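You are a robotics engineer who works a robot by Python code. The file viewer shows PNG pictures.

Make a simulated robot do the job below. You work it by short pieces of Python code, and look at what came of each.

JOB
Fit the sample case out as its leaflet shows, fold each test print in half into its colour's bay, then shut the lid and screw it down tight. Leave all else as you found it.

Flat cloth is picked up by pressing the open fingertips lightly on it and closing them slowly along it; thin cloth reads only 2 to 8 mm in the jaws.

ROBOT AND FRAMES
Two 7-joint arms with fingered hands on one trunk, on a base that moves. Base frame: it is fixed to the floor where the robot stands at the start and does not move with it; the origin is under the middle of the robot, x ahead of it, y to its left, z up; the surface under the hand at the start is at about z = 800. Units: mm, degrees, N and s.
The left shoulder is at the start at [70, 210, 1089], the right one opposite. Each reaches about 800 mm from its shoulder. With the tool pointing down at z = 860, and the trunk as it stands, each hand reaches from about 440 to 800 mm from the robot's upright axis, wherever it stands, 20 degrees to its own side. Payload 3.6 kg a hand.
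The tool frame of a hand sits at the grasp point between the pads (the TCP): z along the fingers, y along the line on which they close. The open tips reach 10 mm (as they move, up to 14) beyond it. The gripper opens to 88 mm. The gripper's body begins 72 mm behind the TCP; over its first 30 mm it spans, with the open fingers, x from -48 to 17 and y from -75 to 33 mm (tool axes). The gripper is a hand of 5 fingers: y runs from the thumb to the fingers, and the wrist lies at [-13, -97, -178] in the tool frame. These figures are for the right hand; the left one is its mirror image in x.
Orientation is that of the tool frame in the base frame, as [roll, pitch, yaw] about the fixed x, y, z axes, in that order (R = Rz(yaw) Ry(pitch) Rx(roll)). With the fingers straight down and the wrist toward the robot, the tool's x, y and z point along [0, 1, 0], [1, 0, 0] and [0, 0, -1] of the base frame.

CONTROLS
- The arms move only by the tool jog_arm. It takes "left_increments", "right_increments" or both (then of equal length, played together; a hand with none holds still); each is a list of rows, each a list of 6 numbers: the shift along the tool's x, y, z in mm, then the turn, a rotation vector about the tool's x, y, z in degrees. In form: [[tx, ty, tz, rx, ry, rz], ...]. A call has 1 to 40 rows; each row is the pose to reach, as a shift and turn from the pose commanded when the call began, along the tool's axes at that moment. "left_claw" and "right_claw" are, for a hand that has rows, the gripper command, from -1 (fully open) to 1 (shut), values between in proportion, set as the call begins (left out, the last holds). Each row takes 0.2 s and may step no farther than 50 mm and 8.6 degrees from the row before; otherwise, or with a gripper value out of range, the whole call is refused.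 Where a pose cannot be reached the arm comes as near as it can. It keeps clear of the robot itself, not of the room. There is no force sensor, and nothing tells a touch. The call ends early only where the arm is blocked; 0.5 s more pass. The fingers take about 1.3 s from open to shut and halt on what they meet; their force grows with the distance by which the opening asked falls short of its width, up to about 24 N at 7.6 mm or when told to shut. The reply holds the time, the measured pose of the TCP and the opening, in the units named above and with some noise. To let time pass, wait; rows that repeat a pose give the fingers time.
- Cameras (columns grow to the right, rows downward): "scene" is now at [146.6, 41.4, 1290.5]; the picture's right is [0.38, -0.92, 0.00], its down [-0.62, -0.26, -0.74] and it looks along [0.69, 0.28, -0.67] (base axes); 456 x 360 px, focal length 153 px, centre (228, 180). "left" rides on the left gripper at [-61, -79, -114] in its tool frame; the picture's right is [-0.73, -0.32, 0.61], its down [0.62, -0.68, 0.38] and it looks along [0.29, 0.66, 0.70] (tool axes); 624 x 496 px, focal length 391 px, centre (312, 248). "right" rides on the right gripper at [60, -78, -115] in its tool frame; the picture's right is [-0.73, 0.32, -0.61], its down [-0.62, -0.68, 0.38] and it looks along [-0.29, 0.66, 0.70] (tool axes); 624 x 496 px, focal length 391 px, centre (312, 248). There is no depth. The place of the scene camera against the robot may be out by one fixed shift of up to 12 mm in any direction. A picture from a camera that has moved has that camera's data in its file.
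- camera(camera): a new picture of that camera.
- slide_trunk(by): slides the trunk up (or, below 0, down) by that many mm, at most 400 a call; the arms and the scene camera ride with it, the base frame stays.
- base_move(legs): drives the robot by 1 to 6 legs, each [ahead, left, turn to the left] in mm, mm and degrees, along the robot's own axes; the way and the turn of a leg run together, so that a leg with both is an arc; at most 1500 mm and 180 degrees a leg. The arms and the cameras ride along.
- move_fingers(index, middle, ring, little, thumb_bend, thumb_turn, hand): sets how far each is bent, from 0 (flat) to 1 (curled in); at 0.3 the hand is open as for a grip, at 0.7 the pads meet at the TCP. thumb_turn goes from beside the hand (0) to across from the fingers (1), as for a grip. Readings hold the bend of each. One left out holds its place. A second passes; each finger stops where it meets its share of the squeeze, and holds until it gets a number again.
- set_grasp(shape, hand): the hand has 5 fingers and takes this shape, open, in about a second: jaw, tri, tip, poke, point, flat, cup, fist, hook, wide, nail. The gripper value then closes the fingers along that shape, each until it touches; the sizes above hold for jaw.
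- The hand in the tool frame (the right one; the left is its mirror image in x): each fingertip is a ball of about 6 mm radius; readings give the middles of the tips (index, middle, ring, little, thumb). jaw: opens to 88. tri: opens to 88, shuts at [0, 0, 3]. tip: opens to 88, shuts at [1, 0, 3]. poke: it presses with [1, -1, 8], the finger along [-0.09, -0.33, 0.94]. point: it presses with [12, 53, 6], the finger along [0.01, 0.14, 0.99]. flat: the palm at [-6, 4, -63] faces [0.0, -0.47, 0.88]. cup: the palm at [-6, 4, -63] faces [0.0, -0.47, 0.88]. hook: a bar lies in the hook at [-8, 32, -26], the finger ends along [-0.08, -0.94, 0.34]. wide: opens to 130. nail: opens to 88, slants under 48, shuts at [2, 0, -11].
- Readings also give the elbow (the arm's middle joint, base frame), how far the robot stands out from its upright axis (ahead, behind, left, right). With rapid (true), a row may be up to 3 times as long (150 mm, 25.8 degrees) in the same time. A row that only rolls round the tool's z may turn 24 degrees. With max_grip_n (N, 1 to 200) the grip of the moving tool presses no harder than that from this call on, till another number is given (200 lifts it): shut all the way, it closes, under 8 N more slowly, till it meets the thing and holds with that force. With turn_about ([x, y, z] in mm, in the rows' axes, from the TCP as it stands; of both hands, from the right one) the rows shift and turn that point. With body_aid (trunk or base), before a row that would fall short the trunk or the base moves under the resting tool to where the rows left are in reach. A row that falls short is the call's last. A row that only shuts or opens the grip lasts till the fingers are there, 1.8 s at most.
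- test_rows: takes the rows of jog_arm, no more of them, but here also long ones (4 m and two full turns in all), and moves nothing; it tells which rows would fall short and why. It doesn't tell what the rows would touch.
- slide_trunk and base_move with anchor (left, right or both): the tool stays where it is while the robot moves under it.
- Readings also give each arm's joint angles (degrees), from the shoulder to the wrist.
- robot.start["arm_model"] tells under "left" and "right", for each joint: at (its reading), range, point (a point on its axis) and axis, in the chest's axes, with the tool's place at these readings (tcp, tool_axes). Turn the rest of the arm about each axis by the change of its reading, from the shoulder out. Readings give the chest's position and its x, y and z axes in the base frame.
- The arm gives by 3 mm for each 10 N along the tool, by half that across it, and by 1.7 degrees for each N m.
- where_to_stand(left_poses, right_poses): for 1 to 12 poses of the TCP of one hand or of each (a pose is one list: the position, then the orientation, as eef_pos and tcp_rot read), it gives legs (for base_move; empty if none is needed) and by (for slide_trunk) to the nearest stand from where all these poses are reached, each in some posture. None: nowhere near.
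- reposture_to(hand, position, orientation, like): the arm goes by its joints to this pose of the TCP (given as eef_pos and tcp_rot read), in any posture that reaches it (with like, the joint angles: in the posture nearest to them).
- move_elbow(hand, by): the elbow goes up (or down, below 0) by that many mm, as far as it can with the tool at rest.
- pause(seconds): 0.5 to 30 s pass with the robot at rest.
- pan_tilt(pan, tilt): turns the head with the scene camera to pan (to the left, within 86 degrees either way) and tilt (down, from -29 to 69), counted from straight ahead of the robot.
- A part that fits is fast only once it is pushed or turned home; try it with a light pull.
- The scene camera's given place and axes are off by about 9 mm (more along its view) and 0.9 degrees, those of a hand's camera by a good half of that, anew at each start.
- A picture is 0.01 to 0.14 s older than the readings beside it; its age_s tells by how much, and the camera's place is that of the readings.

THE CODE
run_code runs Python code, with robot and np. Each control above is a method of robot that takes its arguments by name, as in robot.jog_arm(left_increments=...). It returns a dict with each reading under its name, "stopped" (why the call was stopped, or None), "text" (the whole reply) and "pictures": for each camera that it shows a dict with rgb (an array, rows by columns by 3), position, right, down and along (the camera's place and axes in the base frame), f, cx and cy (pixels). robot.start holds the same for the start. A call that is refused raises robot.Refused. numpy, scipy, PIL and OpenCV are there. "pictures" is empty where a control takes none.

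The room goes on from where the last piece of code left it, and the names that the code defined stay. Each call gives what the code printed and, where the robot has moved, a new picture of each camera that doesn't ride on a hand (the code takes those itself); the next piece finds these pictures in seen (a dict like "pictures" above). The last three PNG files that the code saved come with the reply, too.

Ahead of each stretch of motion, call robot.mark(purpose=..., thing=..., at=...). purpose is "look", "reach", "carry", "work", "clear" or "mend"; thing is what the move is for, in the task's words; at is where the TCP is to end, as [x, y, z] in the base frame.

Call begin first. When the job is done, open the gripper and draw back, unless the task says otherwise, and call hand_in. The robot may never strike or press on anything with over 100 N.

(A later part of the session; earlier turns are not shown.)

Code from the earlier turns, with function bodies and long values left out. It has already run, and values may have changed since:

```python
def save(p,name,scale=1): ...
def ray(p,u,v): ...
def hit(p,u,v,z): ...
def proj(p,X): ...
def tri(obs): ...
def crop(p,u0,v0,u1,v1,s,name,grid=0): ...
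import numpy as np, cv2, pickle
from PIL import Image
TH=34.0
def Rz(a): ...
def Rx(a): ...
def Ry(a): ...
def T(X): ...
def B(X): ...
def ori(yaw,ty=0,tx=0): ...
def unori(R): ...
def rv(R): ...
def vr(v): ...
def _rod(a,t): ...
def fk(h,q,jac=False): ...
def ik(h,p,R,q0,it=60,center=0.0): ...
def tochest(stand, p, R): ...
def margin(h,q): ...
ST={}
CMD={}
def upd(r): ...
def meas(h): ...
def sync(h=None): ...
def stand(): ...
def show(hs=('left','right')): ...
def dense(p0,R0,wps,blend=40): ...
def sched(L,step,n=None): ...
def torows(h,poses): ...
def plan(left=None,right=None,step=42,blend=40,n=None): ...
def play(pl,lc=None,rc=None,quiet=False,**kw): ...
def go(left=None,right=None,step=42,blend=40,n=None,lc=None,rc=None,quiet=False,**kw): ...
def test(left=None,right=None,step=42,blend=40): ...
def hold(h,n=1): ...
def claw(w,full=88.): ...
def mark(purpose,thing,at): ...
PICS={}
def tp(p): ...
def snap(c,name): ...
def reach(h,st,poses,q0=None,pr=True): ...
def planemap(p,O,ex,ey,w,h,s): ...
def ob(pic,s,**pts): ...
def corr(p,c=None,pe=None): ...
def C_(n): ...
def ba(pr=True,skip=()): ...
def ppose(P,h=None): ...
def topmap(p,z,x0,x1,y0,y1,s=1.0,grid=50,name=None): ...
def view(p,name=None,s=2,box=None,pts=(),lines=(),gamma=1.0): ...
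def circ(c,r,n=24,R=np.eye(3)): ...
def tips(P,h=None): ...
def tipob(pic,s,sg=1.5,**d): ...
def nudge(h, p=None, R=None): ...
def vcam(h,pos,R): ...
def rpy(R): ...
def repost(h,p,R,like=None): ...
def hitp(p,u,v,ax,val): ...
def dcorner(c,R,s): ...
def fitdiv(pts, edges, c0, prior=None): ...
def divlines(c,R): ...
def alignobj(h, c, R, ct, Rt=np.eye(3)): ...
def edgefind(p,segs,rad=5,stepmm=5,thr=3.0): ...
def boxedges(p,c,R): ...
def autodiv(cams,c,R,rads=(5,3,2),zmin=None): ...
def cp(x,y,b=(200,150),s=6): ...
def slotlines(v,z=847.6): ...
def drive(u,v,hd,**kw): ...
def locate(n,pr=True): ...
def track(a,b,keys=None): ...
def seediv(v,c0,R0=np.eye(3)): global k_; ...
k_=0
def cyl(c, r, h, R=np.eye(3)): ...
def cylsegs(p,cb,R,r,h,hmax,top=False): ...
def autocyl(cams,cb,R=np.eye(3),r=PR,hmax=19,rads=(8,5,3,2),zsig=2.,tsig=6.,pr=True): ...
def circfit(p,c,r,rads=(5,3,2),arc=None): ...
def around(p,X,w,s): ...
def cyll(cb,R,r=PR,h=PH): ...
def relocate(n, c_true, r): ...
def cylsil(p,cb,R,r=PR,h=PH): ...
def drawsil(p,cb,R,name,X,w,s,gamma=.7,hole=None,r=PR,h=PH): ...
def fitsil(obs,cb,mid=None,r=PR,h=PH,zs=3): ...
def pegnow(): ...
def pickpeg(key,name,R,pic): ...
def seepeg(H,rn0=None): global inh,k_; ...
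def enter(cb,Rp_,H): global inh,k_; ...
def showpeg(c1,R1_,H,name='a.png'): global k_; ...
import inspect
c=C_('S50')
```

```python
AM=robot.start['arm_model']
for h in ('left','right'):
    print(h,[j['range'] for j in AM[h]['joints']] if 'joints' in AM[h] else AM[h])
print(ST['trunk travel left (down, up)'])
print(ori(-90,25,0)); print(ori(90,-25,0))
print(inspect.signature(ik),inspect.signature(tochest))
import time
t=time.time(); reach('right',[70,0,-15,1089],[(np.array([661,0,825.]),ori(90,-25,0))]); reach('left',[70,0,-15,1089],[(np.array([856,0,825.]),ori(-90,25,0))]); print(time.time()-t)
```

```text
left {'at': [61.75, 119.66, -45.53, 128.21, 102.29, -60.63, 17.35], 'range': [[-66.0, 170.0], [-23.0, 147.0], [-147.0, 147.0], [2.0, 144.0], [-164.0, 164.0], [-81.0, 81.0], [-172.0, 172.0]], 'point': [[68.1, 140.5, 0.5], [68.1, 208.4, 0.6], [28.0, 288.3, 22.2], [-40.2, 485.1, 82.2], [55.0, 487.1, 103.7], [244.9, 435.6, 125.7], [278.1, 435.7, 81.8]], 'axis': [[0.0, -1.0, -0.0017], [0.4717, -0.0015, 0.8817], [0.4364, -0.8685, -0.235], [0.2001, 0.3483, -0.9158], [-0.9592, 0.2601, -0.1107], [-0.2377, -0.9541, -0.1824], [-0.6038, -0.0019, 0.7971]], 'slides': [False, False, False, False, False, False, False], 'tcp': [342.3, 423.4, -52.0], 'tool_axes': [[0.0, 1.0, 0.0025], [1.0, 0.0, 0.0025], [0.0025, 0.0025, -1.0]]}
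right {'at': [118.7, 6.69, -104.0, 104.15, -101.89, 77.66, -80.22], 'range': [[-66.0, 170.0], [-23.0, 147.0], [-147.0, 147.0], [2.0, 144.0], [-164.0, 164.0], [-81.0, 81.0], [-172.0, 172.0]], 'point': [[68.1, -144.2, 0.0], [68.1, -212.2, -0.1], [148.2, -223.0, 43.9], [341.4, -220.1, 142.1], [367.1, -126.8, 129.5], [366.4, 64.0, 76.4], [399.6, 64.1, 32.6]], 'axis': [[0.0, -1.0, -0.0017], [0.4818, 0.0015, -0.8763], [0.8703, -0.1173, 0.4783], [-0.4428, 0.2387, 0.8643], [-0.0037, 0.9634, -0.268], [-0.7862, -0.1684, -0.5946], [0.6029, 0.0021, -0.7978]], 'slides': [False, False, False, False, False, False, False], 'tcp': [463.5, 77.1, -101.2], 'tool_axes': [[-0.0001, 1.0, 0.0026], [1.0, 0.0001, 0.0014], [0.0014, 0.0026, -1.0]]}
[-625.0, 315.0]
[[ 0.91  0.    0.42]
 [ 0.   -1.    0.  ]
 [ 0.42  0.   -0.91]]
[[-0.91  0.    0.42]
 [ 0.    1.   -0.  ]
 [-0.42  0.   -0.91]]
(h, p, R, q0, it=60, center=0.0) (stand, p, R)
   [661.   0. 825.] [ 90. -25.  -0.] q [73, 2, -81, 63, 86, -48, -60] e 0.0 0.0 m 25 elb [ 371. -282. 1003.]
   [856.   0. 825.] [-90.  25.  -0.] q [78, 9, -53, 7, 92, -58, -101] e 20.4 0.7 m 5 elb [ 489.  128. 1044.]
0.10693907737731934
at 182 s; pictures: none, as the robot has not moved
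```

```python
def OL(t,dy=0,tx=0): return ori(-90+dy,t,tx)
def OR(t,dy=0,tx=0): return ori(90+dy,-t,tx)
qL0=np.array([70,25,-60,60,80,-55,-40.]); qR0=np.array([73,2,-81,63,86,-48,-60.])
def mm(h,st,poses):
    o=reach(h,st,poses,q0=qL0 if h=='left' else qR0,pr=False)
    return min(m-3*e-5*er for e,er,m in o)
res=[]
for hd,u0 in [(0,90),(-10,78),(-20,62),(-30,50)]:
  for v0 in (-150,-75,0,75,150):
    for zc in (1089,1040):
      st=[u0,v0,hd,zc]
      l=[mm('left',st,[(np.array([856,55,950.]),OL(t)),(np.array([856,-45,825.]),OL(t))]) for t in (25,40)]
      r=[mm('right',st,[(np.array([661,55,950.]),OR(t)),(np.array([661,-45,825.]),OR(t))]) for t in (10,25,40)]
      print(hd,u0,v0,zc,'L',np.round(l),'R',np.round(r))
```

```text
0 90 -150 1089 L [-141.  -36.] R [ 9. 16. 20.]
0 90 -150 1040 L [-141.   -3.] R [ 7. 16. 20.]
0 90 -75 1089 L [-161.  -40.] R [20. 28. 31.]
0 90 -75 1040 L [-140.   -6.] R [17. 26. 30.]
0 90 0 1089 L [-253. -142.] R [20. 28. 32.]
0 90 0 1040 L [-222.  -69.] R [17. 25. 30.]
0 90 75 1089 L [-369. -276.] R [18. 27. 33.]
0 90 75 1040 L [-329. -192.] R [15. 24. 30.]
0 90 150 1089 L [-514. -471.] R [16. 25. 34.]
0 90 150 1040 L [-475. -402.] R [13. 22. 31.]
-10 78 -150 1089 L [-69.  19.] R [-123.  -53.    4.]
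-10 78 -150 1040 L [-70.  15.] R [-170. -100.    3.]
-10 78 -75 1089 L [-89.  23.] R [ 2. 13. 19.]
-10 78 -75 1040 L [-63.  20.] R [-5. 13. 18.]
-10 78 0 1089 L [-106.   16.] R [16. 27. 32.]
-10 78 0 1040 L [-95.  23.] R [12. 24. 31.]
-10 78 75 1089 L [-247. -131.] R [15. 26. 34.]
-10 78 75 1040 L [-211.  -63.] R [12. 23. 32.]
-10 78 150 1089 L [-388. -321.] R [13. 24. 34.]
-10 78 150 1040 L [-345. -245.] R [10. 21. 31.]
-20 62 -150 1089 L [-30.  19.] R [-501. -434. -368.]
-20 62 -150 1040 L [-26.  16.] R [-467. -481. -419.]
-20 62 -75 1089 L [-53.  24.] R [-194. -166.    1.]
-20 62 -75 1040 L [-2. 20.] R [-247. -131.   -3.]
-20 62 0 1089 L [-47.  27.] R [-72.   6.  15.]
-20 62 0 1040 L [-21.  24.] R [-79.   5.  14.]
-20 62 75 1089 L [-133.   16.] R [ 1. 19. 26.]
-20 62 75 1040 L [-103.   26.] R [-10.  18.  26.]
-20 62 150 1089 L [-279. -162.] R [ 5. 21. 33.]
-20 62 150 1040 L [-240. -104.] R [ 1. 18. 30.]
-30 50 -150 1089 L [ 1. 20.] R [-795. -843. -442.]
-30 50 -150 1040 L [-7. 15.] R [-844. -658. -590.]
-30 50 -75 1089 L [ 9. 25.] R [-541. -543. -332.]
-30 50 -75 1040 L [ 5. 20.] R [-435. -490. -485.]
-30 50 0 1089 L [13. 28.] R [-286. -217. -110.]
-30 50 0 1040 L [10. 24.] R [-343. -233.  -93.]
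-30 50 75 1089 L [-34.  30.] R [-164.  -62.    7.]
-30 50 75 1040 L [-7. 26.] R [-174.  -73.    7.]
-30 50 150 1089 L [-142.   -9.] R [-151.  -19.   17.]
-30 50 150 1040 L [-98.  24.] R [-139.   -2.   16.]
at 182 s; pictures: none, as the robot has not moved
```

```python
print('place')
for hd,u0 in [(-12,72),(-16,66)]:
  for v0 in (-60,-30,0,30,60):
      st=[u0,v0,hd,1089]
      l=[[mm('left',st,[(np.array([856,s*60,950.]),OL(t)),(np.array([856,-s*42,825.]),OL(t))]) for t in (32,36,40)] for s in (1,-1)]
      r=[[mm('right',st,[(np.array([661,s*60,950.]),OR(t)),(np.array([661,-s*42,825.]),OR(t))]) for t in (20,28)] for s in (1,-1)]
      print(hd,u0,v0,'L',np.round(l).tolist(),'R',np.round(r).tolist())
print('pick')
for u0 in (66,-30,-130,-230):
  for v0 in (-140,0,130,250):
      st=[u0,v0,-16,1089]
      l=[mm('left',st,[(np.array([500,0,807.]),OL(t)),(np.array([500,0,960.]),OL(t))]) for t in (0,15,30)]
      r=[mm('right',st,[(np.array([305,0,807.]),OR(t)),(np.array([305,0,960.]),OR(t))]) for t in (-10,0,15,28)]
      print(u0,v0,'L',np.round(l),'R',np.round(r))
```

```text
place
-12 72 -60 L [[-16.0, 20.0, 24.0], [14.0, 25.0, 29.0]] R [[8.0, 12.0], [10.0, 15.0]]
-12 72 -30 L [[-28.0, 15.0, 25.0], [4.0, 26.0, 30.0]] R [[14.0, 18.0], [16.0, 20.0]]
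-12 72 0 L [[-56.0, -16.0, 21.0], [-39.0, 16.0, 31.0]] R [[19.0, 23.0], [21.0, 25.0]]
-12 72 30 L [[-106.0, -54.0, -62.0], [-77.0, -35.0, 20.0]] R [[23.0, 28.0], [20.0, 25.0]]
-12 72 60 L [[-137.0, -103.0, -66.0], [-119.0, -81.0, -40.0]] R [[22.0, 28.0], [19.0, 24.0]]
-16 66 -60 L [[16.0, 20.0, 24.0], [21.0, 25.0, 29.0]] R [[-40.0, 4.0], [-7.0, 6.0]]
-16 66 -30 L [[8.0, 22.0, 26.0], [22.0, 26.0, 30.0]] R [[4.0, 10.0], [7.0, 12.0]]
-16 66 0 L [[-17.0, 21.0, 27.0], [7.0, 27.0, 31.0]] R [[11.0, 16.0], [13.0, 17.0]]
-16 66 30 L [[-50.0, -50.0, 23.0], [-40.0, 18.0, 32.0]] R [[16.0, 21.0], [18.0, 22.0]]
-16 66 60 L [[-98.0, -55.0, -54.0], [-79.0, -39.0, 19.0]] R [[21.0, 25.0], [17.0, 23.0]]
pick
66 -140 L [11. 10. -8.] R [17. 17. 14.  8.]
66 0 L [19. 11.  2.] R [ 14.   8. -12. -89.]
66 130 L [23. 23. 17.] R [   8.    2.  -91. -179.]
66 250 L [23. 24. 19.] R [  5.   8. -15. -89.]
-30 -140 L [ 8. 16. 21.] R [16. 17. 18. 17.]
-30 0 L [16. 21. 22.] R [20. 24. 18. 10.]
-30 130 L [19. 23. 24.] R [14. 18. 12.  4.]
-30 250 L [19. 24. 24.] R [ 5.  9. 17. 10.]
-130 -140 L [ 4. 13. 23.] R [ 7. 11. 15. 17.]
-130 0 L [10. 19. 25.] R [12. 19. 26. 29.]
-130 130 L [11. 21. 26.] R [ 8. 14. 22. 26.]
-130 250 L [-104.   19.   27.] R [ 1.  7. 15. 23.]
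-230 -140 L [-71.   5.  18.] R [-149. -108.    3.    9.]
-230 0 L [-108.   11.   23.] R [ 1.  9. 21. 28.]
-230 130 L [-219.  -88.   25.] R [ 1.  5. 17. 25.]
-230 250 L [-403. -312. -212.] R [-43.   1.  11.  19.]
at 182 s; pictures: none, as the robot has not moved
```

```python
def pre(st,p,R):
    # pose to take now so that after driving to stand st the tool is at (p,R)
    s=stand(); dR=Rz(s[2]-st[2])
    return np.r_[s[0],s[1],0]+dR@(np.asarray(p,float)-[st[0],st[1],0]), dR@R
def drive(u,v,hd,arc=True,**kw):
    x,y,h=ST['robot x, y, heading']; d=Rz(h).T@(B([u,v,0])-[x,y,0]); dh=hd+TH-h
    if arc and abs(dh)>.05:
        a=np.radians(dh)/2; d=Rz(-dh/2)@d*(a/np.sin(a))
    old={k:meas(k) for k in CMD}
    r=upd(robot.base_move(legs=[[float(d[0]),float(d[1]),float(dh)]],**kw))
    for k in CMD:
        p,R=meas(k); dR=R@old[k][1].T
        CMD[k]=(p+dR@(CMD[k][0]-old[k][0]),dR@CMD[k][1])
    if r['stopped']: print(r['text'][:500]); sync()
    print('stand',stand()); return r
SG=[-130,-195,-14]
gL=np.array([506,-223.5,900.]); gR=np.array([306,-218.5,900.])
wl=pre(SG,gL,OL(25)); wr=pre(SG,gR,OR(20))
print(np.round(wl[0]),unori(wl[1]),np.round(wr[0]),unori(wr[1]))
p,R=CMD['left']
LW=[(p+[0,0,45],R),wl]; RW=[(np.array([470,-280,940.]),wr[1]),wr]
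print(test(left=LW,right=RW))
reach('left',SG+[1089],[(gL,OL(25)),(gL-[0,0,93],OL(25))]); reach('right',SG+[1089],[(gR,OR(20)),(gR-[0,0,93],OR(20))]);
```

```text
[ 621. -186.  900.] [-110.2   25.     0. ] [ 435. -112.  900.] [ 69.8 -20.   -0. ]
every row is in reach
left fingertips at the last pose, as now bent (base frame): [[621.0, 184.0, 897.0], [603.0, 194.0, 949.0], [613.0, 198.0, 959.0], [620.0, 201.0, 967.0], [615.0, 210.0, 899.0]]
right fingertips at the last pose, as now bent (base frame): [[407.0, 198.0, 896.0], [420.0, 202.0, 900.0], [432.0, 205.0, 908.0], [439.0, 205.0, 927.0], [435.0, 103.0, 899.0]]
{'stopped': None, 'text': 'every row is in reach\nleft fingertips at the last pose, as now bent (base frame): [[621.0, 184.0, 897.0], [603.0, 194.0, 949.0], [613.0, 198.0, 959.0], [620.0, 201.0, 967.0], [615.0, 210.0, 899.0]]\nright fingertips at the last pose, as now bent (base frame): [[407.0, 198.0, 896.0], [420.0, 202.0, 900.0], [432.0, 205.0, 908.0], [439.0, 205.0, 927.0], [435.0, 103.0, 899.0]]', 'every row is in reach': '', 'left fingertips at the last pose, as now bent (base frame)': [[621.0, 184.0, 897.0], [603.0, 194.0, 949.0], [613.0, 198.0, 959.0], [620.0, 201.0, 967.0], [615.0, 210.0, 899.0]], 'right fingertips at the last pose, as now bent (base frame)': [[407.0, 198.0, 896.0], [420.0, 202.0, 900.0], [432.0, 205.0, 908.0], [439.0, 205.0, 927.0], [435.0, 103.0, 899.0]], 'pictures': {}}
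   [ 506. -224.  900.] [-90.  25.  -0.] q [74, 40, -70, 88, 79, -55, -41] e 0.0 0.0 m 26 elb [ 267.  104. 1030.]
   [ 506. -224.  807.] [-90.  25.  -0.] q [64, 39, -72, 84, 75, -46, -45] e 0.0 0.0 m 35 elb [256.  99. 988.]
   [ 306. -218.  900.] [ 90. -20.   0.] q [85, 24, -88, 111, 80, -51, -22] e 0.0 0.0 m 30 elb [ 142. -584. 1064.]
   [ 306. -218.  807.] [ 90. -20.   0.] q [71, 24, -89, 107, 68, -48, -26] e 0.0 0.0 m 33 elb [ 130. -578.  993.]
at 182 s; pictures: scene
```

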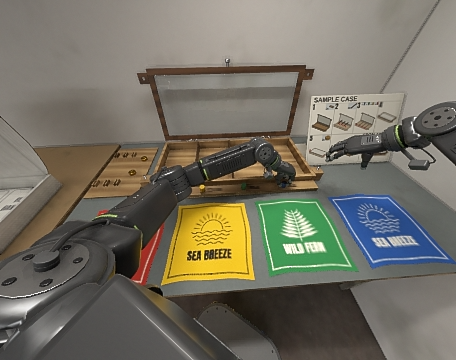

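```python
mark('clear','blue peg',[580,-228,878])
p,R=CMD['left']
play({'left':[(p+[0,0,1],R)]},lc=claw(34),quiet=True)
mark('reach','green print',gL-[0,0,93])
go(left=LW,right=RW,blend=25,lc=claw(44),rc=claw(44),quiet=True)
upd(robot.set_grasp(shape='tip',hand='right'))
drive(*SG)
show()
snap('left','L51'); snap('right','R51'); snap('scene','S51')
print(ST['left_fingertips'],ST['right_fingertips'])
view(C_('L51'),'a.png',s=1.5,pts=[gL-[0,0,99],gR-[0,0,99]]); view(C_('R51'),'b.png',s=1.5,pts=[gL-[0,0,99],gR-[0,0,99]]);
```

```text
stand [-128.33 -194.37  -14.7  1090.1 ]
left [ 506.9 -228.   900.3] [-91.3  24.7   0.3] w 44.0 dcmd [-1.1  3.9 -1.2] [ 0.3  0.3 -0.4] q [66, 38, -58, 88, 74, -62, -43] elb [ 267.   93. 1000.]
right [ 307.1 -222.5  900.2] [ 89.1 -20.    0.1] w 76.6 dcmd [ 0.9  1.2 -0.8] [-0.1  0.1 -0.3] q [83, 25, -86, 112, 78, -53, -22] elb [ 135. -587. 1055.]
t 189.4 stand [-128.3 -194.4  -14.7 1090.1] stopped None
[[-1.2, 26.8, 4.0], [7.0, -2.1, -40.0], [20.7, -5.9, -47.7], [31.0, -7.0, -52.0], [0.2, -29.7, 2.2]] [[-0.2, 50.6, 2.1], [-7.8, -2.2, -39.8], [-21.1, -5.9, -47.0], [-29.5, -7.1, -52.0], [-0.2, -50.7, 0.8]]
at 190 s; pictures: scene, a.png, b.png
```

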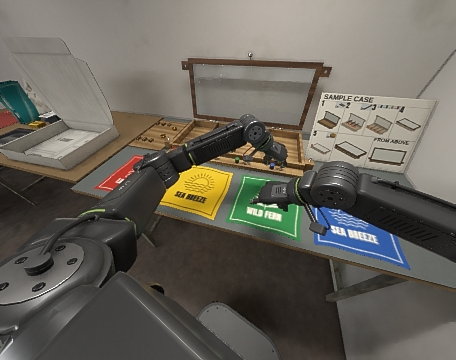

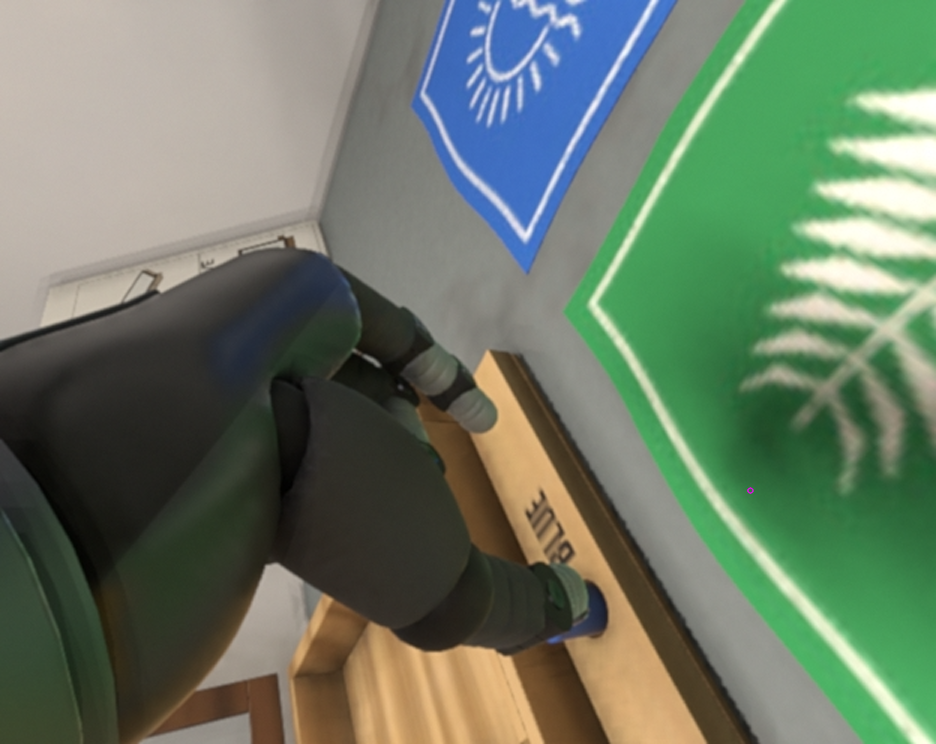

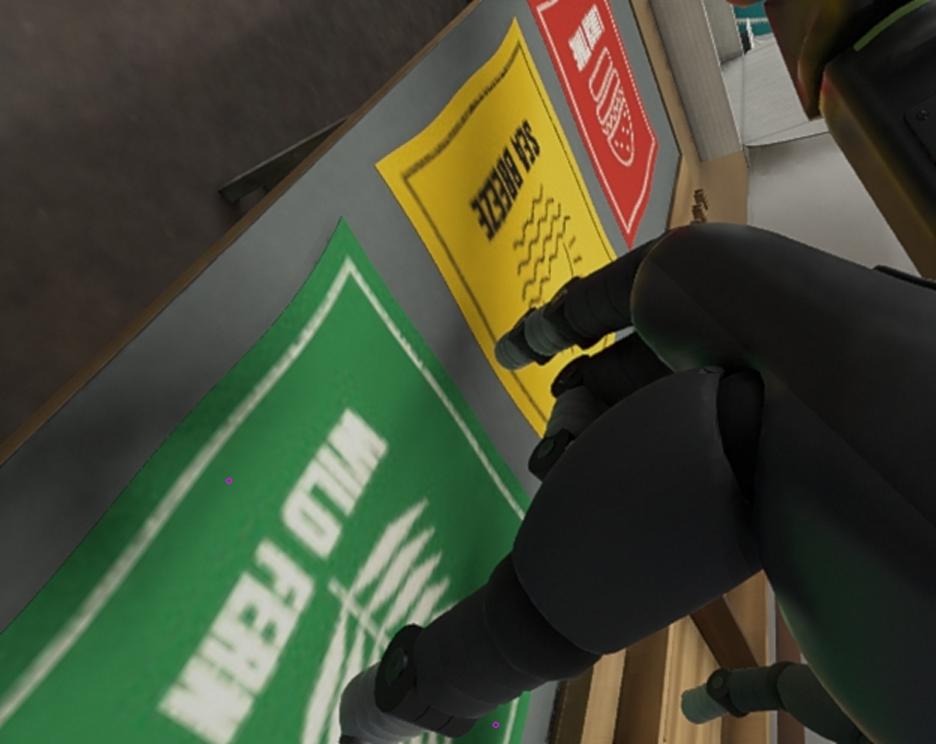

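```python
def tm(name,z,u0,u1,v0,v1,s=2.,grid=25):
    topmap(C_(name),z,u0,u1,v0,v1,s=s,grid=grid,name='_t.png'); im=np.array(Image.open('_t.png').convert('RGB')); import os; os.remove('_t.png'); return im
a=tm('L51',801,250,600,-425,-50); b=tm('R51',801,250,600,-425,-50)
Image.fromarray(np.hstack([a,b])).save('a.png')
```

```text
at 190 s; pictures: a.png
```

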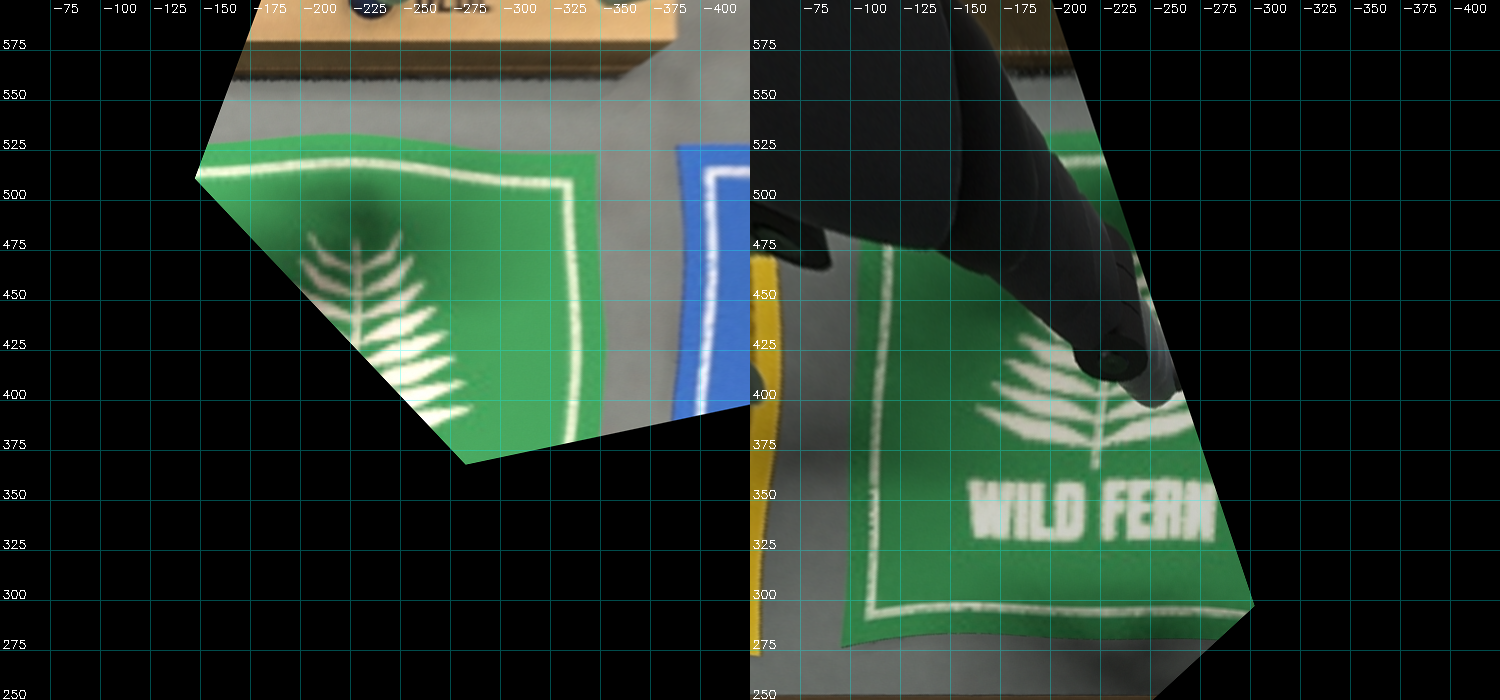

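```python
gL=np.array([507,-226,810.]); gR=np.array([305,-221,810.])
RL=OL(25,0,-1.5); RRp=OR(20,0,-1.5)
mark('reach','green print',gL)
wl=nudge('left',gL+[0,0,7],RL); wr=nudge('right',gR+[0,0,7],RRp)
go(left=[wl],right=[wr],step=30,lc=claw(44),rc=claw(44),max_grip_n=7)
print(ST['left_fingertips'],ST['right_fingertips'])
def tipz(h):
    p,R=meas(h); f=np.array(ST[h+'_fingertips']); return np.round([p+R@f[0],p+R@f[4]],1)
print(tipz('left'),tipz('right'))
snap('left','L52'); snap('right','R52')
Image.fromarray(np.hstack([PICS['L52']['rgb'],PICS['R52']['rgb']])).resize((1872,744)).save('a.png')
```

```text
left [ 505.8 -224.3  816. ] [-89.9  25.   -1.5] w 44.0 dcmd [-2.3  5.6 -2.2] [ 0.3  0.3 -0.3] q [57, 38, -59, 86, 70, -52, -46] elb [250. 100. 960.]
right [ 305.5 -220.3  816.8] [ 89.8 -20.   -1.2] w 44.4 dcmd [ 1.4  2.  -1. ] [-0.4  0.1 -0.6] q [74, 25, -90, 109, 70, -46, -26] elb [ 127. -583. 1003.]
t 192.1 stand [-127.4 -193.5  -14.7 1088.1] stopped None
[[-1.2, 26.8, 4.0], [7.0, -2.1, -40.0], [20.7, -5.9, -47.7], [31.0, -7.0, -52.0], [0.2, -29.7, 2.2]] [[0.0, 27.8, 4.2], [-8.1, -3.6, -39.6], [-21.1, -5.9, -47.0], [-29.5, -7.1, -52.0], [-0.1, -29.2, 3.1]]
[[ 506.1 -251.2  812.5]
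 [ 507.2 -194.6  813.4]] [[ 306.8 -192.4  813.4]
 [ 306.7 -249.4  813.3]]
at 192 s; pictures: scene, a.png
```

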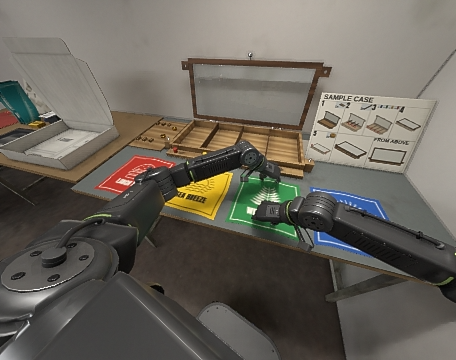

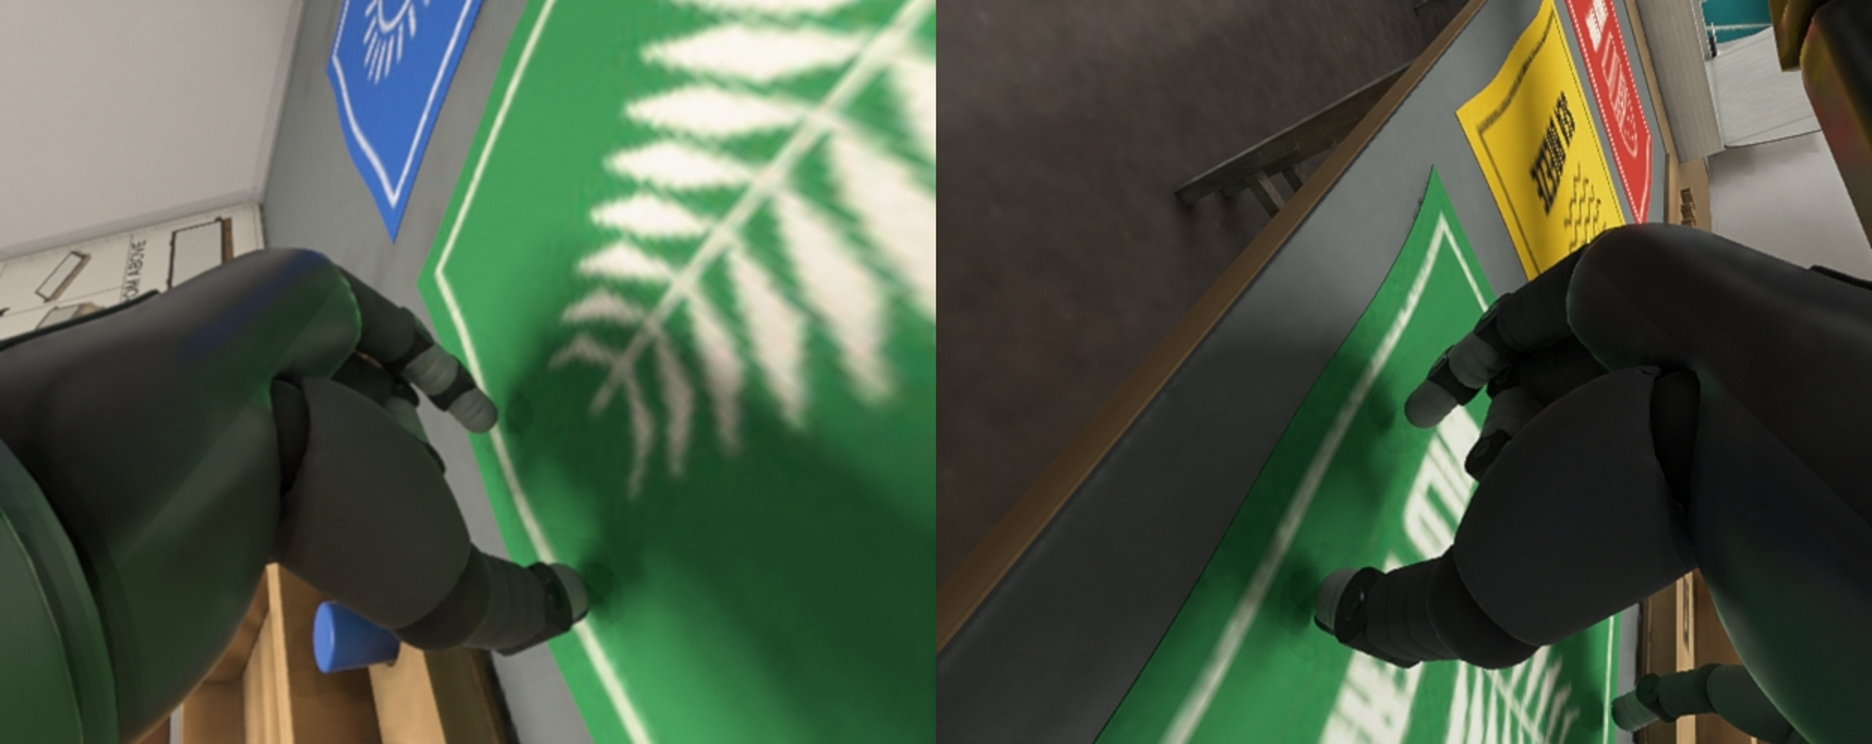

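```python
pl,Rl=CMD['left']; pr_,Rr=CMD['right']
play({'left':[(pl+[.5,-3,-4],Rl),(pl+[.5,-3,-8],Rl)],'right':[(pr_+[0,0,-4],Rr),(pr_+[0,0,-8.5],Rr)]})
print(ST['left_fingertips'],ST['right_fingertips'])
print(tipz('left'),tipz('right'))
def both(f='a.png',s=1.5):
    global k_
    k_+=1; snap('left','Lc%d'%k_); snap('right','Rc%d'%k_); snap('scene','Sc%d'%k_)
    Image.fromarray(np.hstack([PICS['Lc%d'%k_]['rgb'],PICS['Rc%d'%k_]['rgb']])).resize((int(1248*s),int(496*s)),Image.LANCZOS).save(f); print('pics',k_)
both()
```

```text
left [ 504.2 -229.2  810.7] [-89.8  25.1  -1.5] w 43.6 dcmd [-4.4  3.6  0.5] [ 0.3  0.2 -0.2] q [56, 37, -59, 85, 69, -52, -46] elb [247.  96. 957.]
right [ 305.3 -219.3  811. ] [ 89.9 -20.   -1.1] w 44.3 dcmd [1.3 2.9 1.7] [-0.5  0.1 -0.6] q [73, 25, -91, 108, 69, -45, -26] elb [ 126. -581. 1003.]
t 193.0 stand [-129.4 -193.3  -14.7 1088.2] stopped None
[[0.3, 27.6, 3.5], [7.0, -2.1, -40.0], [20.7, -5.9, -47.7], [31.0, -7.0, -52.0], [0.0, -29.1, 2.5]] [[0.0, 27.8, 4.2], [-8.1, -3.6, -39.6], [-21.1, -5.9, -47.0], [-29.5, -7.1, -52.0], [-2.6, -29.2, 3.6]]
[[ 505.8 -256.9  808.3]
 [ 505.5 -200.2  807.7]] [[ 306.6 -191.5  807.6]
 [ 309.2 -248.5  808. ]]
pics 17
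at 193 s; pictures: scene, a.png
```

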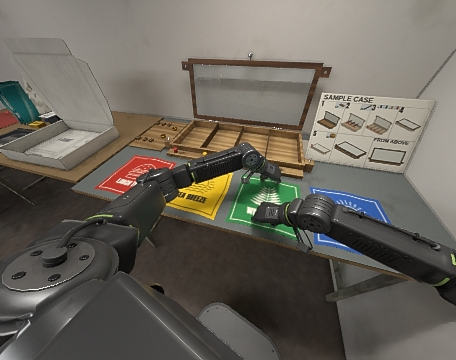

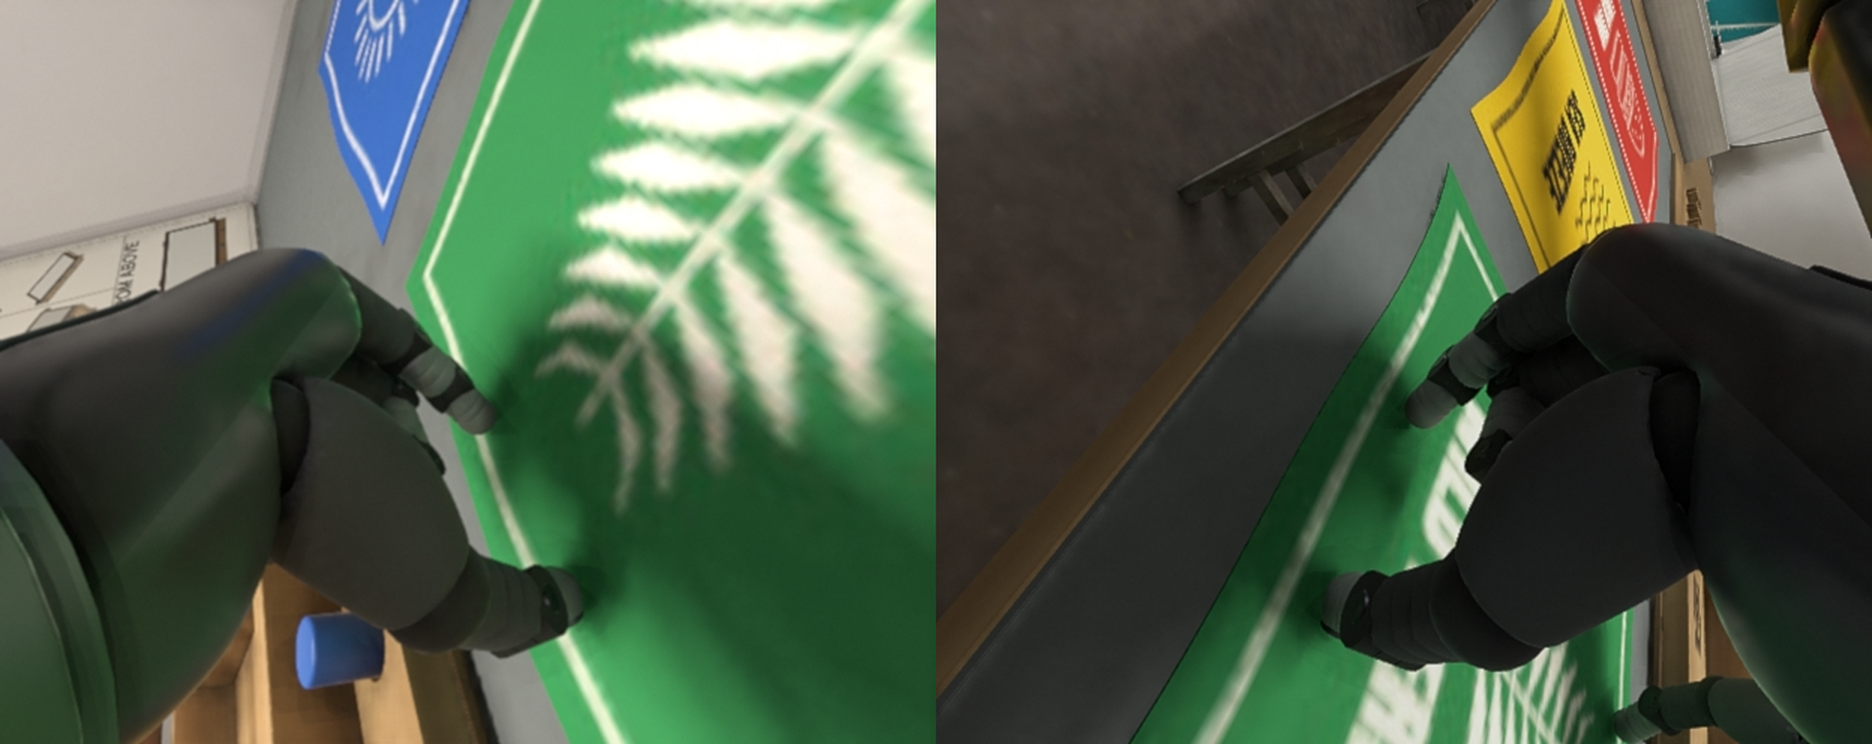

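```python
mark('work','green print',gL)
pl,Rl=CMD['left']; pr_,Rr=CMD['right']
play({'left':[(pl+[0,0,-.5],Rl)]*3,'right':[(pr_+[0,0,-.5],Rr)]*3},lc=1,rc=1,max_grip_n=7)
print(ST['left_fingertips'],ST['right_fingertips'])
print(tipz('left'),tipz('right'))
both()
```

```text
left [ 504.6 -229.6  810.6] [-89.8  25.1  -1.5] w 16.2 dcmd [-4.   3.3  0.9] [ 0.3  0.2 -0.2] q [56, 37, -59, 85, 69, -52, -46] elb [248.  93. 954.]
right [ 304.7 -222.1  810.9] [ 89.7 -20.2  -1.5] w 7.6 dcmd [0.6 0.2 2.1] [-0.1 -0.1 -0.6] q [73, 25, -91, 108, 70, -45, -26] elb [ 125. -583. 1002.]
t 194.8 stand [-129.8 -193.2  -14.7 1088. ] stopped None
[[-2.0, 0.5, 1.8], [7.0, -2.1, -40.0], [20.7, -5.9, -47.7], [31.0, -7.0, -52.0], [1.5, -28.1, 2.1]] [[1.3, 3.8, 4.5], [-8.1, -3.6, -39.6], [-21.1, -5.9, -47.0], [-29.5, -7.1, -52.0], [0.0, -15.6, 2.3]]
[[ 503.5 -230.2  808.1]
 [ 507.  -201.6  808.7]] [[ 305.  -218.1  806.3]
 [ 305.6 -237.6  808.4]]
pics 18
at 195 s; pictures: scene, a.png
```

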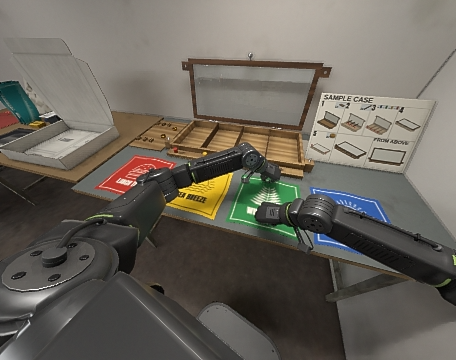

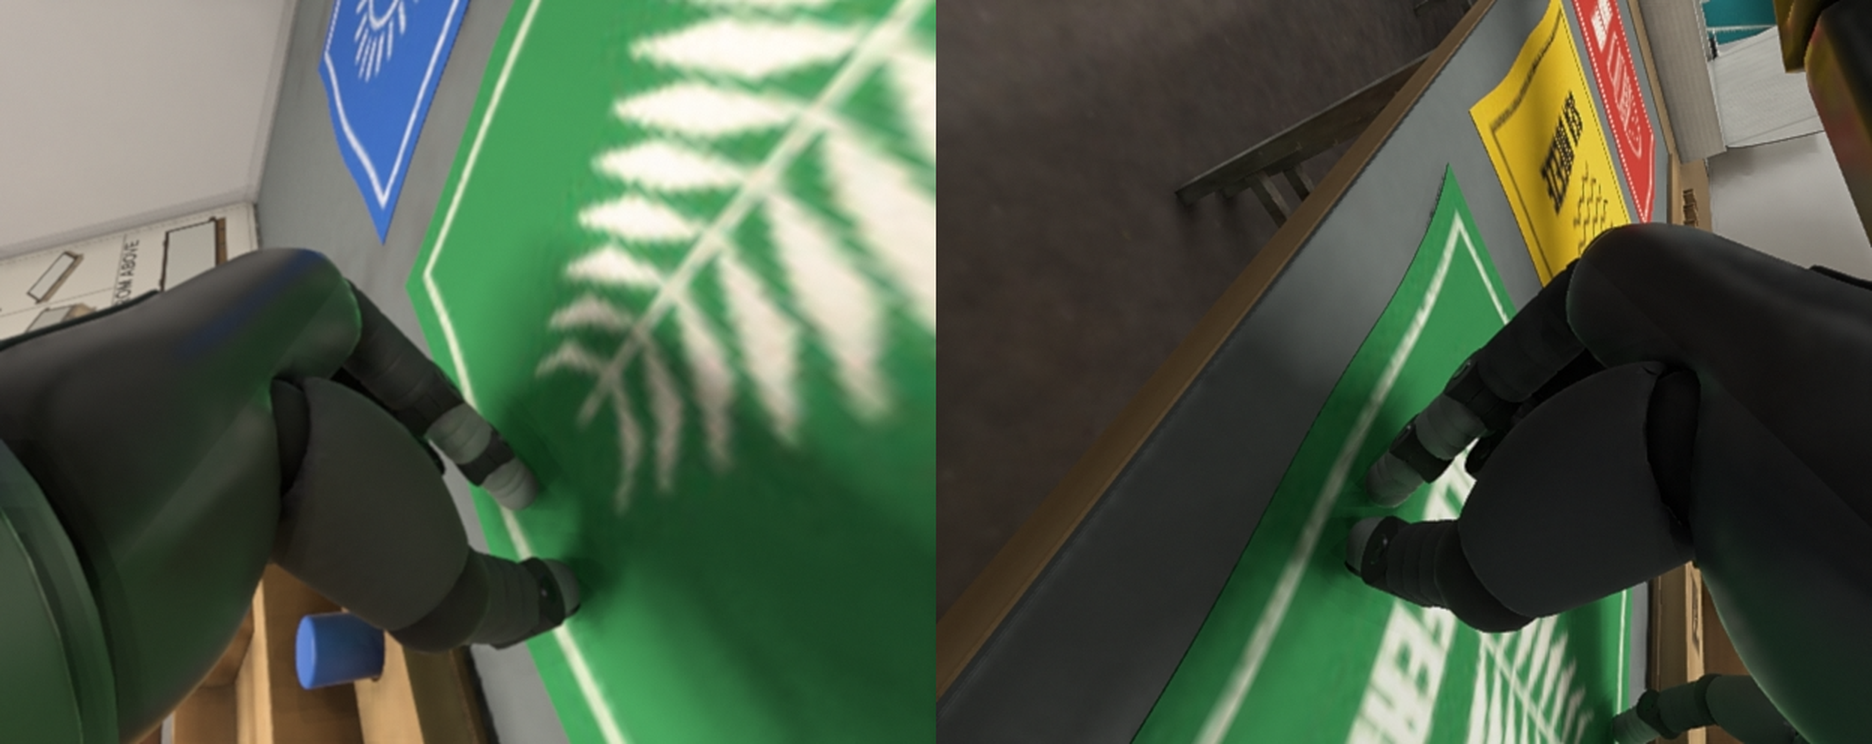

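```python
import cv2
def planez(n1,n2,box,zs):
    u0,u1,v0,v1=box; U,V=np.meshgrid(np.arange(u0,u1,.5),np.arange(v0,v1,.5),indexing='ij'); out=[]
    for z in zs:
        P=np.stack([U,V,np.full_like(U,z)],-1).reshape(-1,3); ims=[]
        for n in (n1,n2):
            c=C_(n); px=np.array([proj(c,q) for q in P[:1]]) if False else None
            d=P-c['position']; x=c['cx']+c['f']*(d@c['right'])/(d@c['along']); y=c['cy']+c['f']*(d@c['down'])/(d@c['along'])
            g=c['rgb'][...,0].astype(np.float32); im=cv2.remap(g,x.reshape(U.shape).astype(np.float32),y.reshape(U.shape).astype(np.float32),cv2.INTER_LINEAR)
            im=cv2.GaussianBlur(im,(0,0),1.5)-cv2.GaussianBlur(im,(0,0),10); ims.append(im)
        r=cv2.matchTemplate(ims[0],ims[1][12:-12,12:-12],cv2.TM_CCOEFF_NORMED); i,j=np.unravel_index(r.argmax(),r.shape)
        print(z,'ncc0 %.3f best %.3f shift'%(r[12,12],r.max()),(i-12)/2,(j-12)/2)
print(C_('L51').keys())
planez('L51','Lc17',(435,490,-265,-205),[796,798,800,802,804])
planez('R51','Rc17',(275,345,-200,-150),[796,798,800,802,804])
planez('Lc17','Lc18',(435,490,-265,-205),[801])
def crop(n,c,w=140,s=6,g=.7):
    im=PICS[n]['rgb']; x,y=c; a=im[int(y-w/2):int(y+w/2),int(x-w/2):int(x+w/2)].astype(float)/255
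    return cv2.resize((a**g*255).astype(np.uint8),None,fx=s,fy=s,interpolation=cv2.INTER_CUBIC)
Image.fromarray(np.hstack([crop('Lc18',(365,360)),crop('Rc18',(300,350),g=.55)])).save('a.png')
print(ST['left_bend'],ST['right_bend'])
```

```text
dict_keys(['position', 'right', 'down', 'along', 'f', 'cx', 'cy', 'age_s', 'rgb', 'cam', 'name', 'st'])
796 ncc0 0.664 best 0.966 shift -1.5 -0.5
798 ncc0 0.671 best 0.973 shift -1.0 -1.5
800 ncc0 0.606 best 0.974 shift -0.5 -2.5
802 ncc0 0.492 best 0.971 shift 0.0 -3.5
804 ncc0 0.356 best 0.960 shift 0.5 -4.5
796 ncc0 0.224 best 0.887 shift -3.0 -3.5
798 ncc0 0.572 best 0.905 shift -2.0 -1.5
800 ncc0 0.824 best 0.919 shift -1.0 -0.5
802 ncc0 0.903 best 0.912 shift 0.0 0.5
804 ncc0 0.745 best 0.879 shift 1.0 2.0
801 ncc0 0.996 best 0.996 shift 0.0 0.0
[0.71, 0.93, 0.95, 0.96, 0.55, 1.0] [0.7, 0.93, 0.95, 0.96, 0.61, 1.0]
at 195 s; pictures: a.png
```

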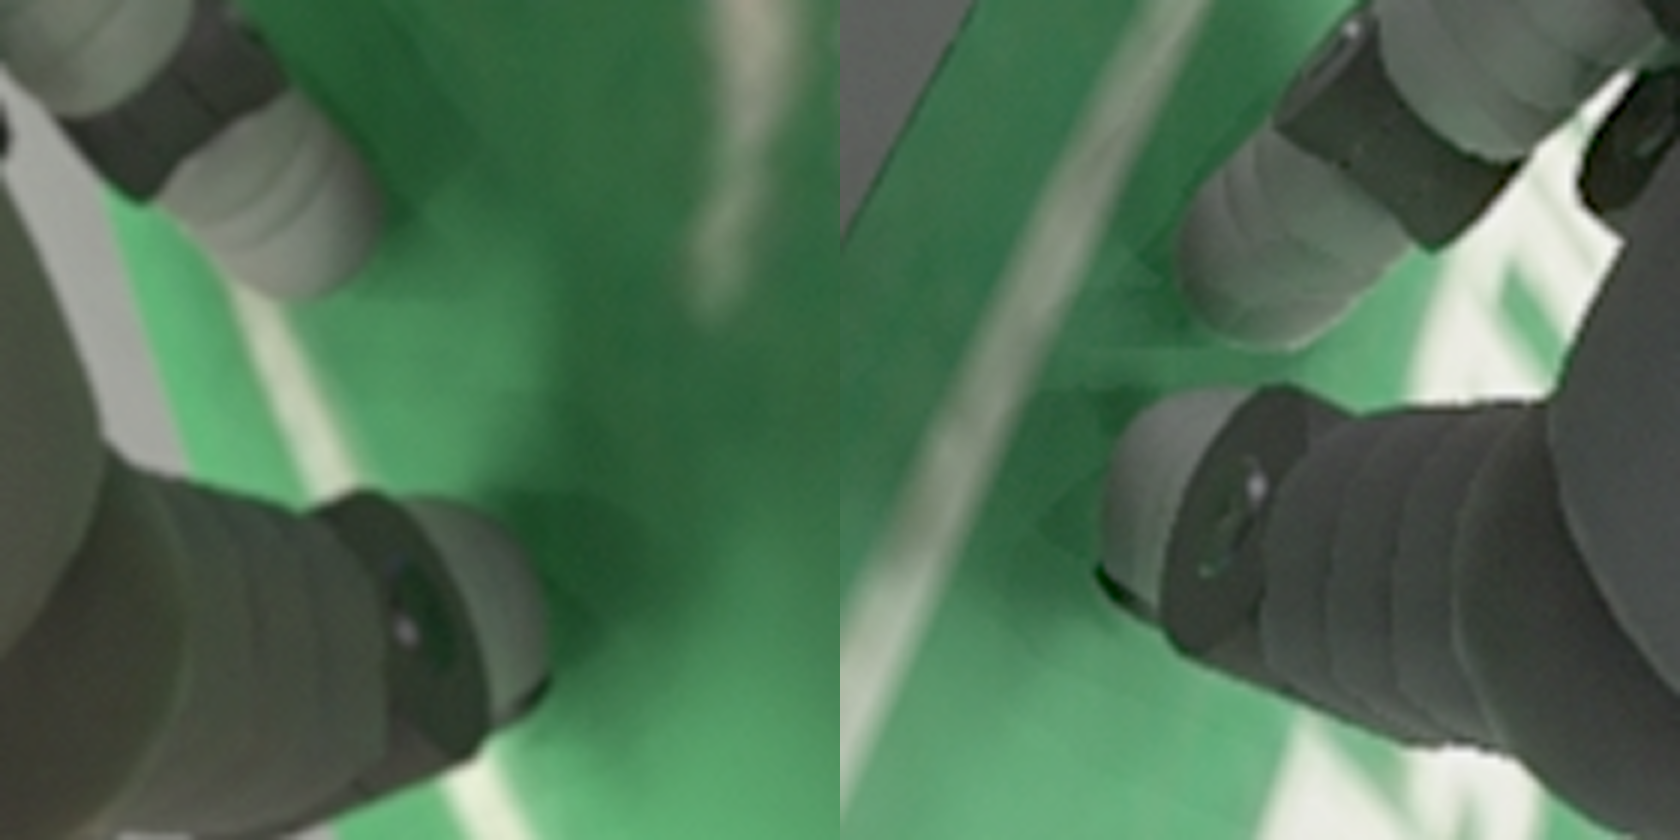

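```python
mark('mend','green print',gL)
RL=OL(25,0,.7); RRp=OR(20,0,.7)
wl=nudge('left',[506,-226,810.6],RL); wr=nudge('right',[305,-220.5,810.9],RRp)
play({'left':[(wl[0]+[0,0,7],wl[1])]*2,'right':[(wr[0]+[0,0,7],wr[1])]*2},lc=claw(44),rc=claw(44),max_grip_n=200)
print(tipz('left'),tipz('right'))
wl=nudge('left',[506,-226,806.8],RL); wr=nudge('right',[305,-220.5,806.8],RRp)
play({'left':[(wl[0]+[0,0,4],wl[1]),wl],'right':[(wr[0]+[0,0,4],wr[1]),wr]})
print(tipz('left'),tipz('right'))
mark('work','green print',gL)
play({'left':[wl],'right':[wr]},lc=claw(32),rc=claw(32))
print(ST['left_fingertips'],ST['right_fingertips'])
print(tipz('left'),tipz('right'))
both()
```

```text
left [ 509.  -224.3  815.6] [-90.2  25.1   0.5] w 42.3 dcmd [-1.   5.  -1.1] [ 0.1  0.1 -0.5] q [58, 37, -59, 85, 68, -54, -45] elb [249.  95. 963.]
right [ 305.9 -219.5  814.9] [ 90.5 -19.8   0.5] w 43.5 dcmd [ 1.5  1.2 -0.9] [ 0.1  0.1 -0.1] q [74, 24, -91, 108, 69, -47, -25] elb [ 129. -579. 1008.]
t 196.1 stand [-127.7 -192.7  -14.7 1089. ] stopped None
[[ 509.8 -252.   813. ]
 [ 510.  -196.   813.9]] [[ 306.6 -191.2  812.2]
 [ 306.9 -248.4  813. ]]
left [ 503.3 -226.9  809.3] [-89.7  25.1   0.6] w 43.4 dcmd [-3.8  4.1  1.4] [ 0.  -0.  -0.2] q [57, 36, -60, 86, 67, -53, -44] elb [248.  92. 960.]
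right [ 303.8 -220.   810.5] [ 89.9 -20.2   0.7] w 43.5 dcmd [0.3 1.7 2.8] [ 0.1 -0.1 -0.2] q [73, 24, -91, 108, 68, -47, -24] elb [ 132. -579. 1007.]
t 197.1 stand [-130.  -193.4  -14.7 1089.7] stopped None
[[ 505.8 -254.6  806.7]
 [ 505.3 -197.3  808.2]] [[ 306.  -191.8  807.6]
 [ 304.5 -248.9  808.7]]
left [ 503.9 -226.3  809.3] [-89.9  25.1   0.9] w 26.6 dcmd [-3.1  4.7  1.4] [ 0.3 -0.  -0.3] q [57, 36, -60, 86, 67, -53, -44] elb [248.  92. 960.]
right [ 304.7 -219.3  810.3] [ 90.  -20.1   1. ] w 22.9 dcmd [1.2 2.4 2.6] [-0.2 -0.  -0.2] q [73, 24, -91, 108, 68, -47, -24] elb [ 129. -577. 1006.]
t 198.2 stand [-130.3 -193.2  -14.7 1089.6] stopped None
[[-0.6, 15.2, 2.0], [7.7, -2.7, -40.1], [21.1, -6.1, -47.7], [30.2, -6.4, -52.3], [-0.4, -20.6, 2.5]] [[1.1, 14.5, 1.9], [-6.9, -2.8, -39.7], [-21.1, -5.9, -47.0], [-30.8, -7.2, -54.3], [0.5, -18.8, 2.1]]
[[ 504.4 -241.4  807. ]
 [ 504.4 -205.6  807.2]] [[ 304.4 -204.8  807.9]
 [ 304.8 -238.1  808.5]]
pics 19
at 199 s; pictures: scene, a.png
```

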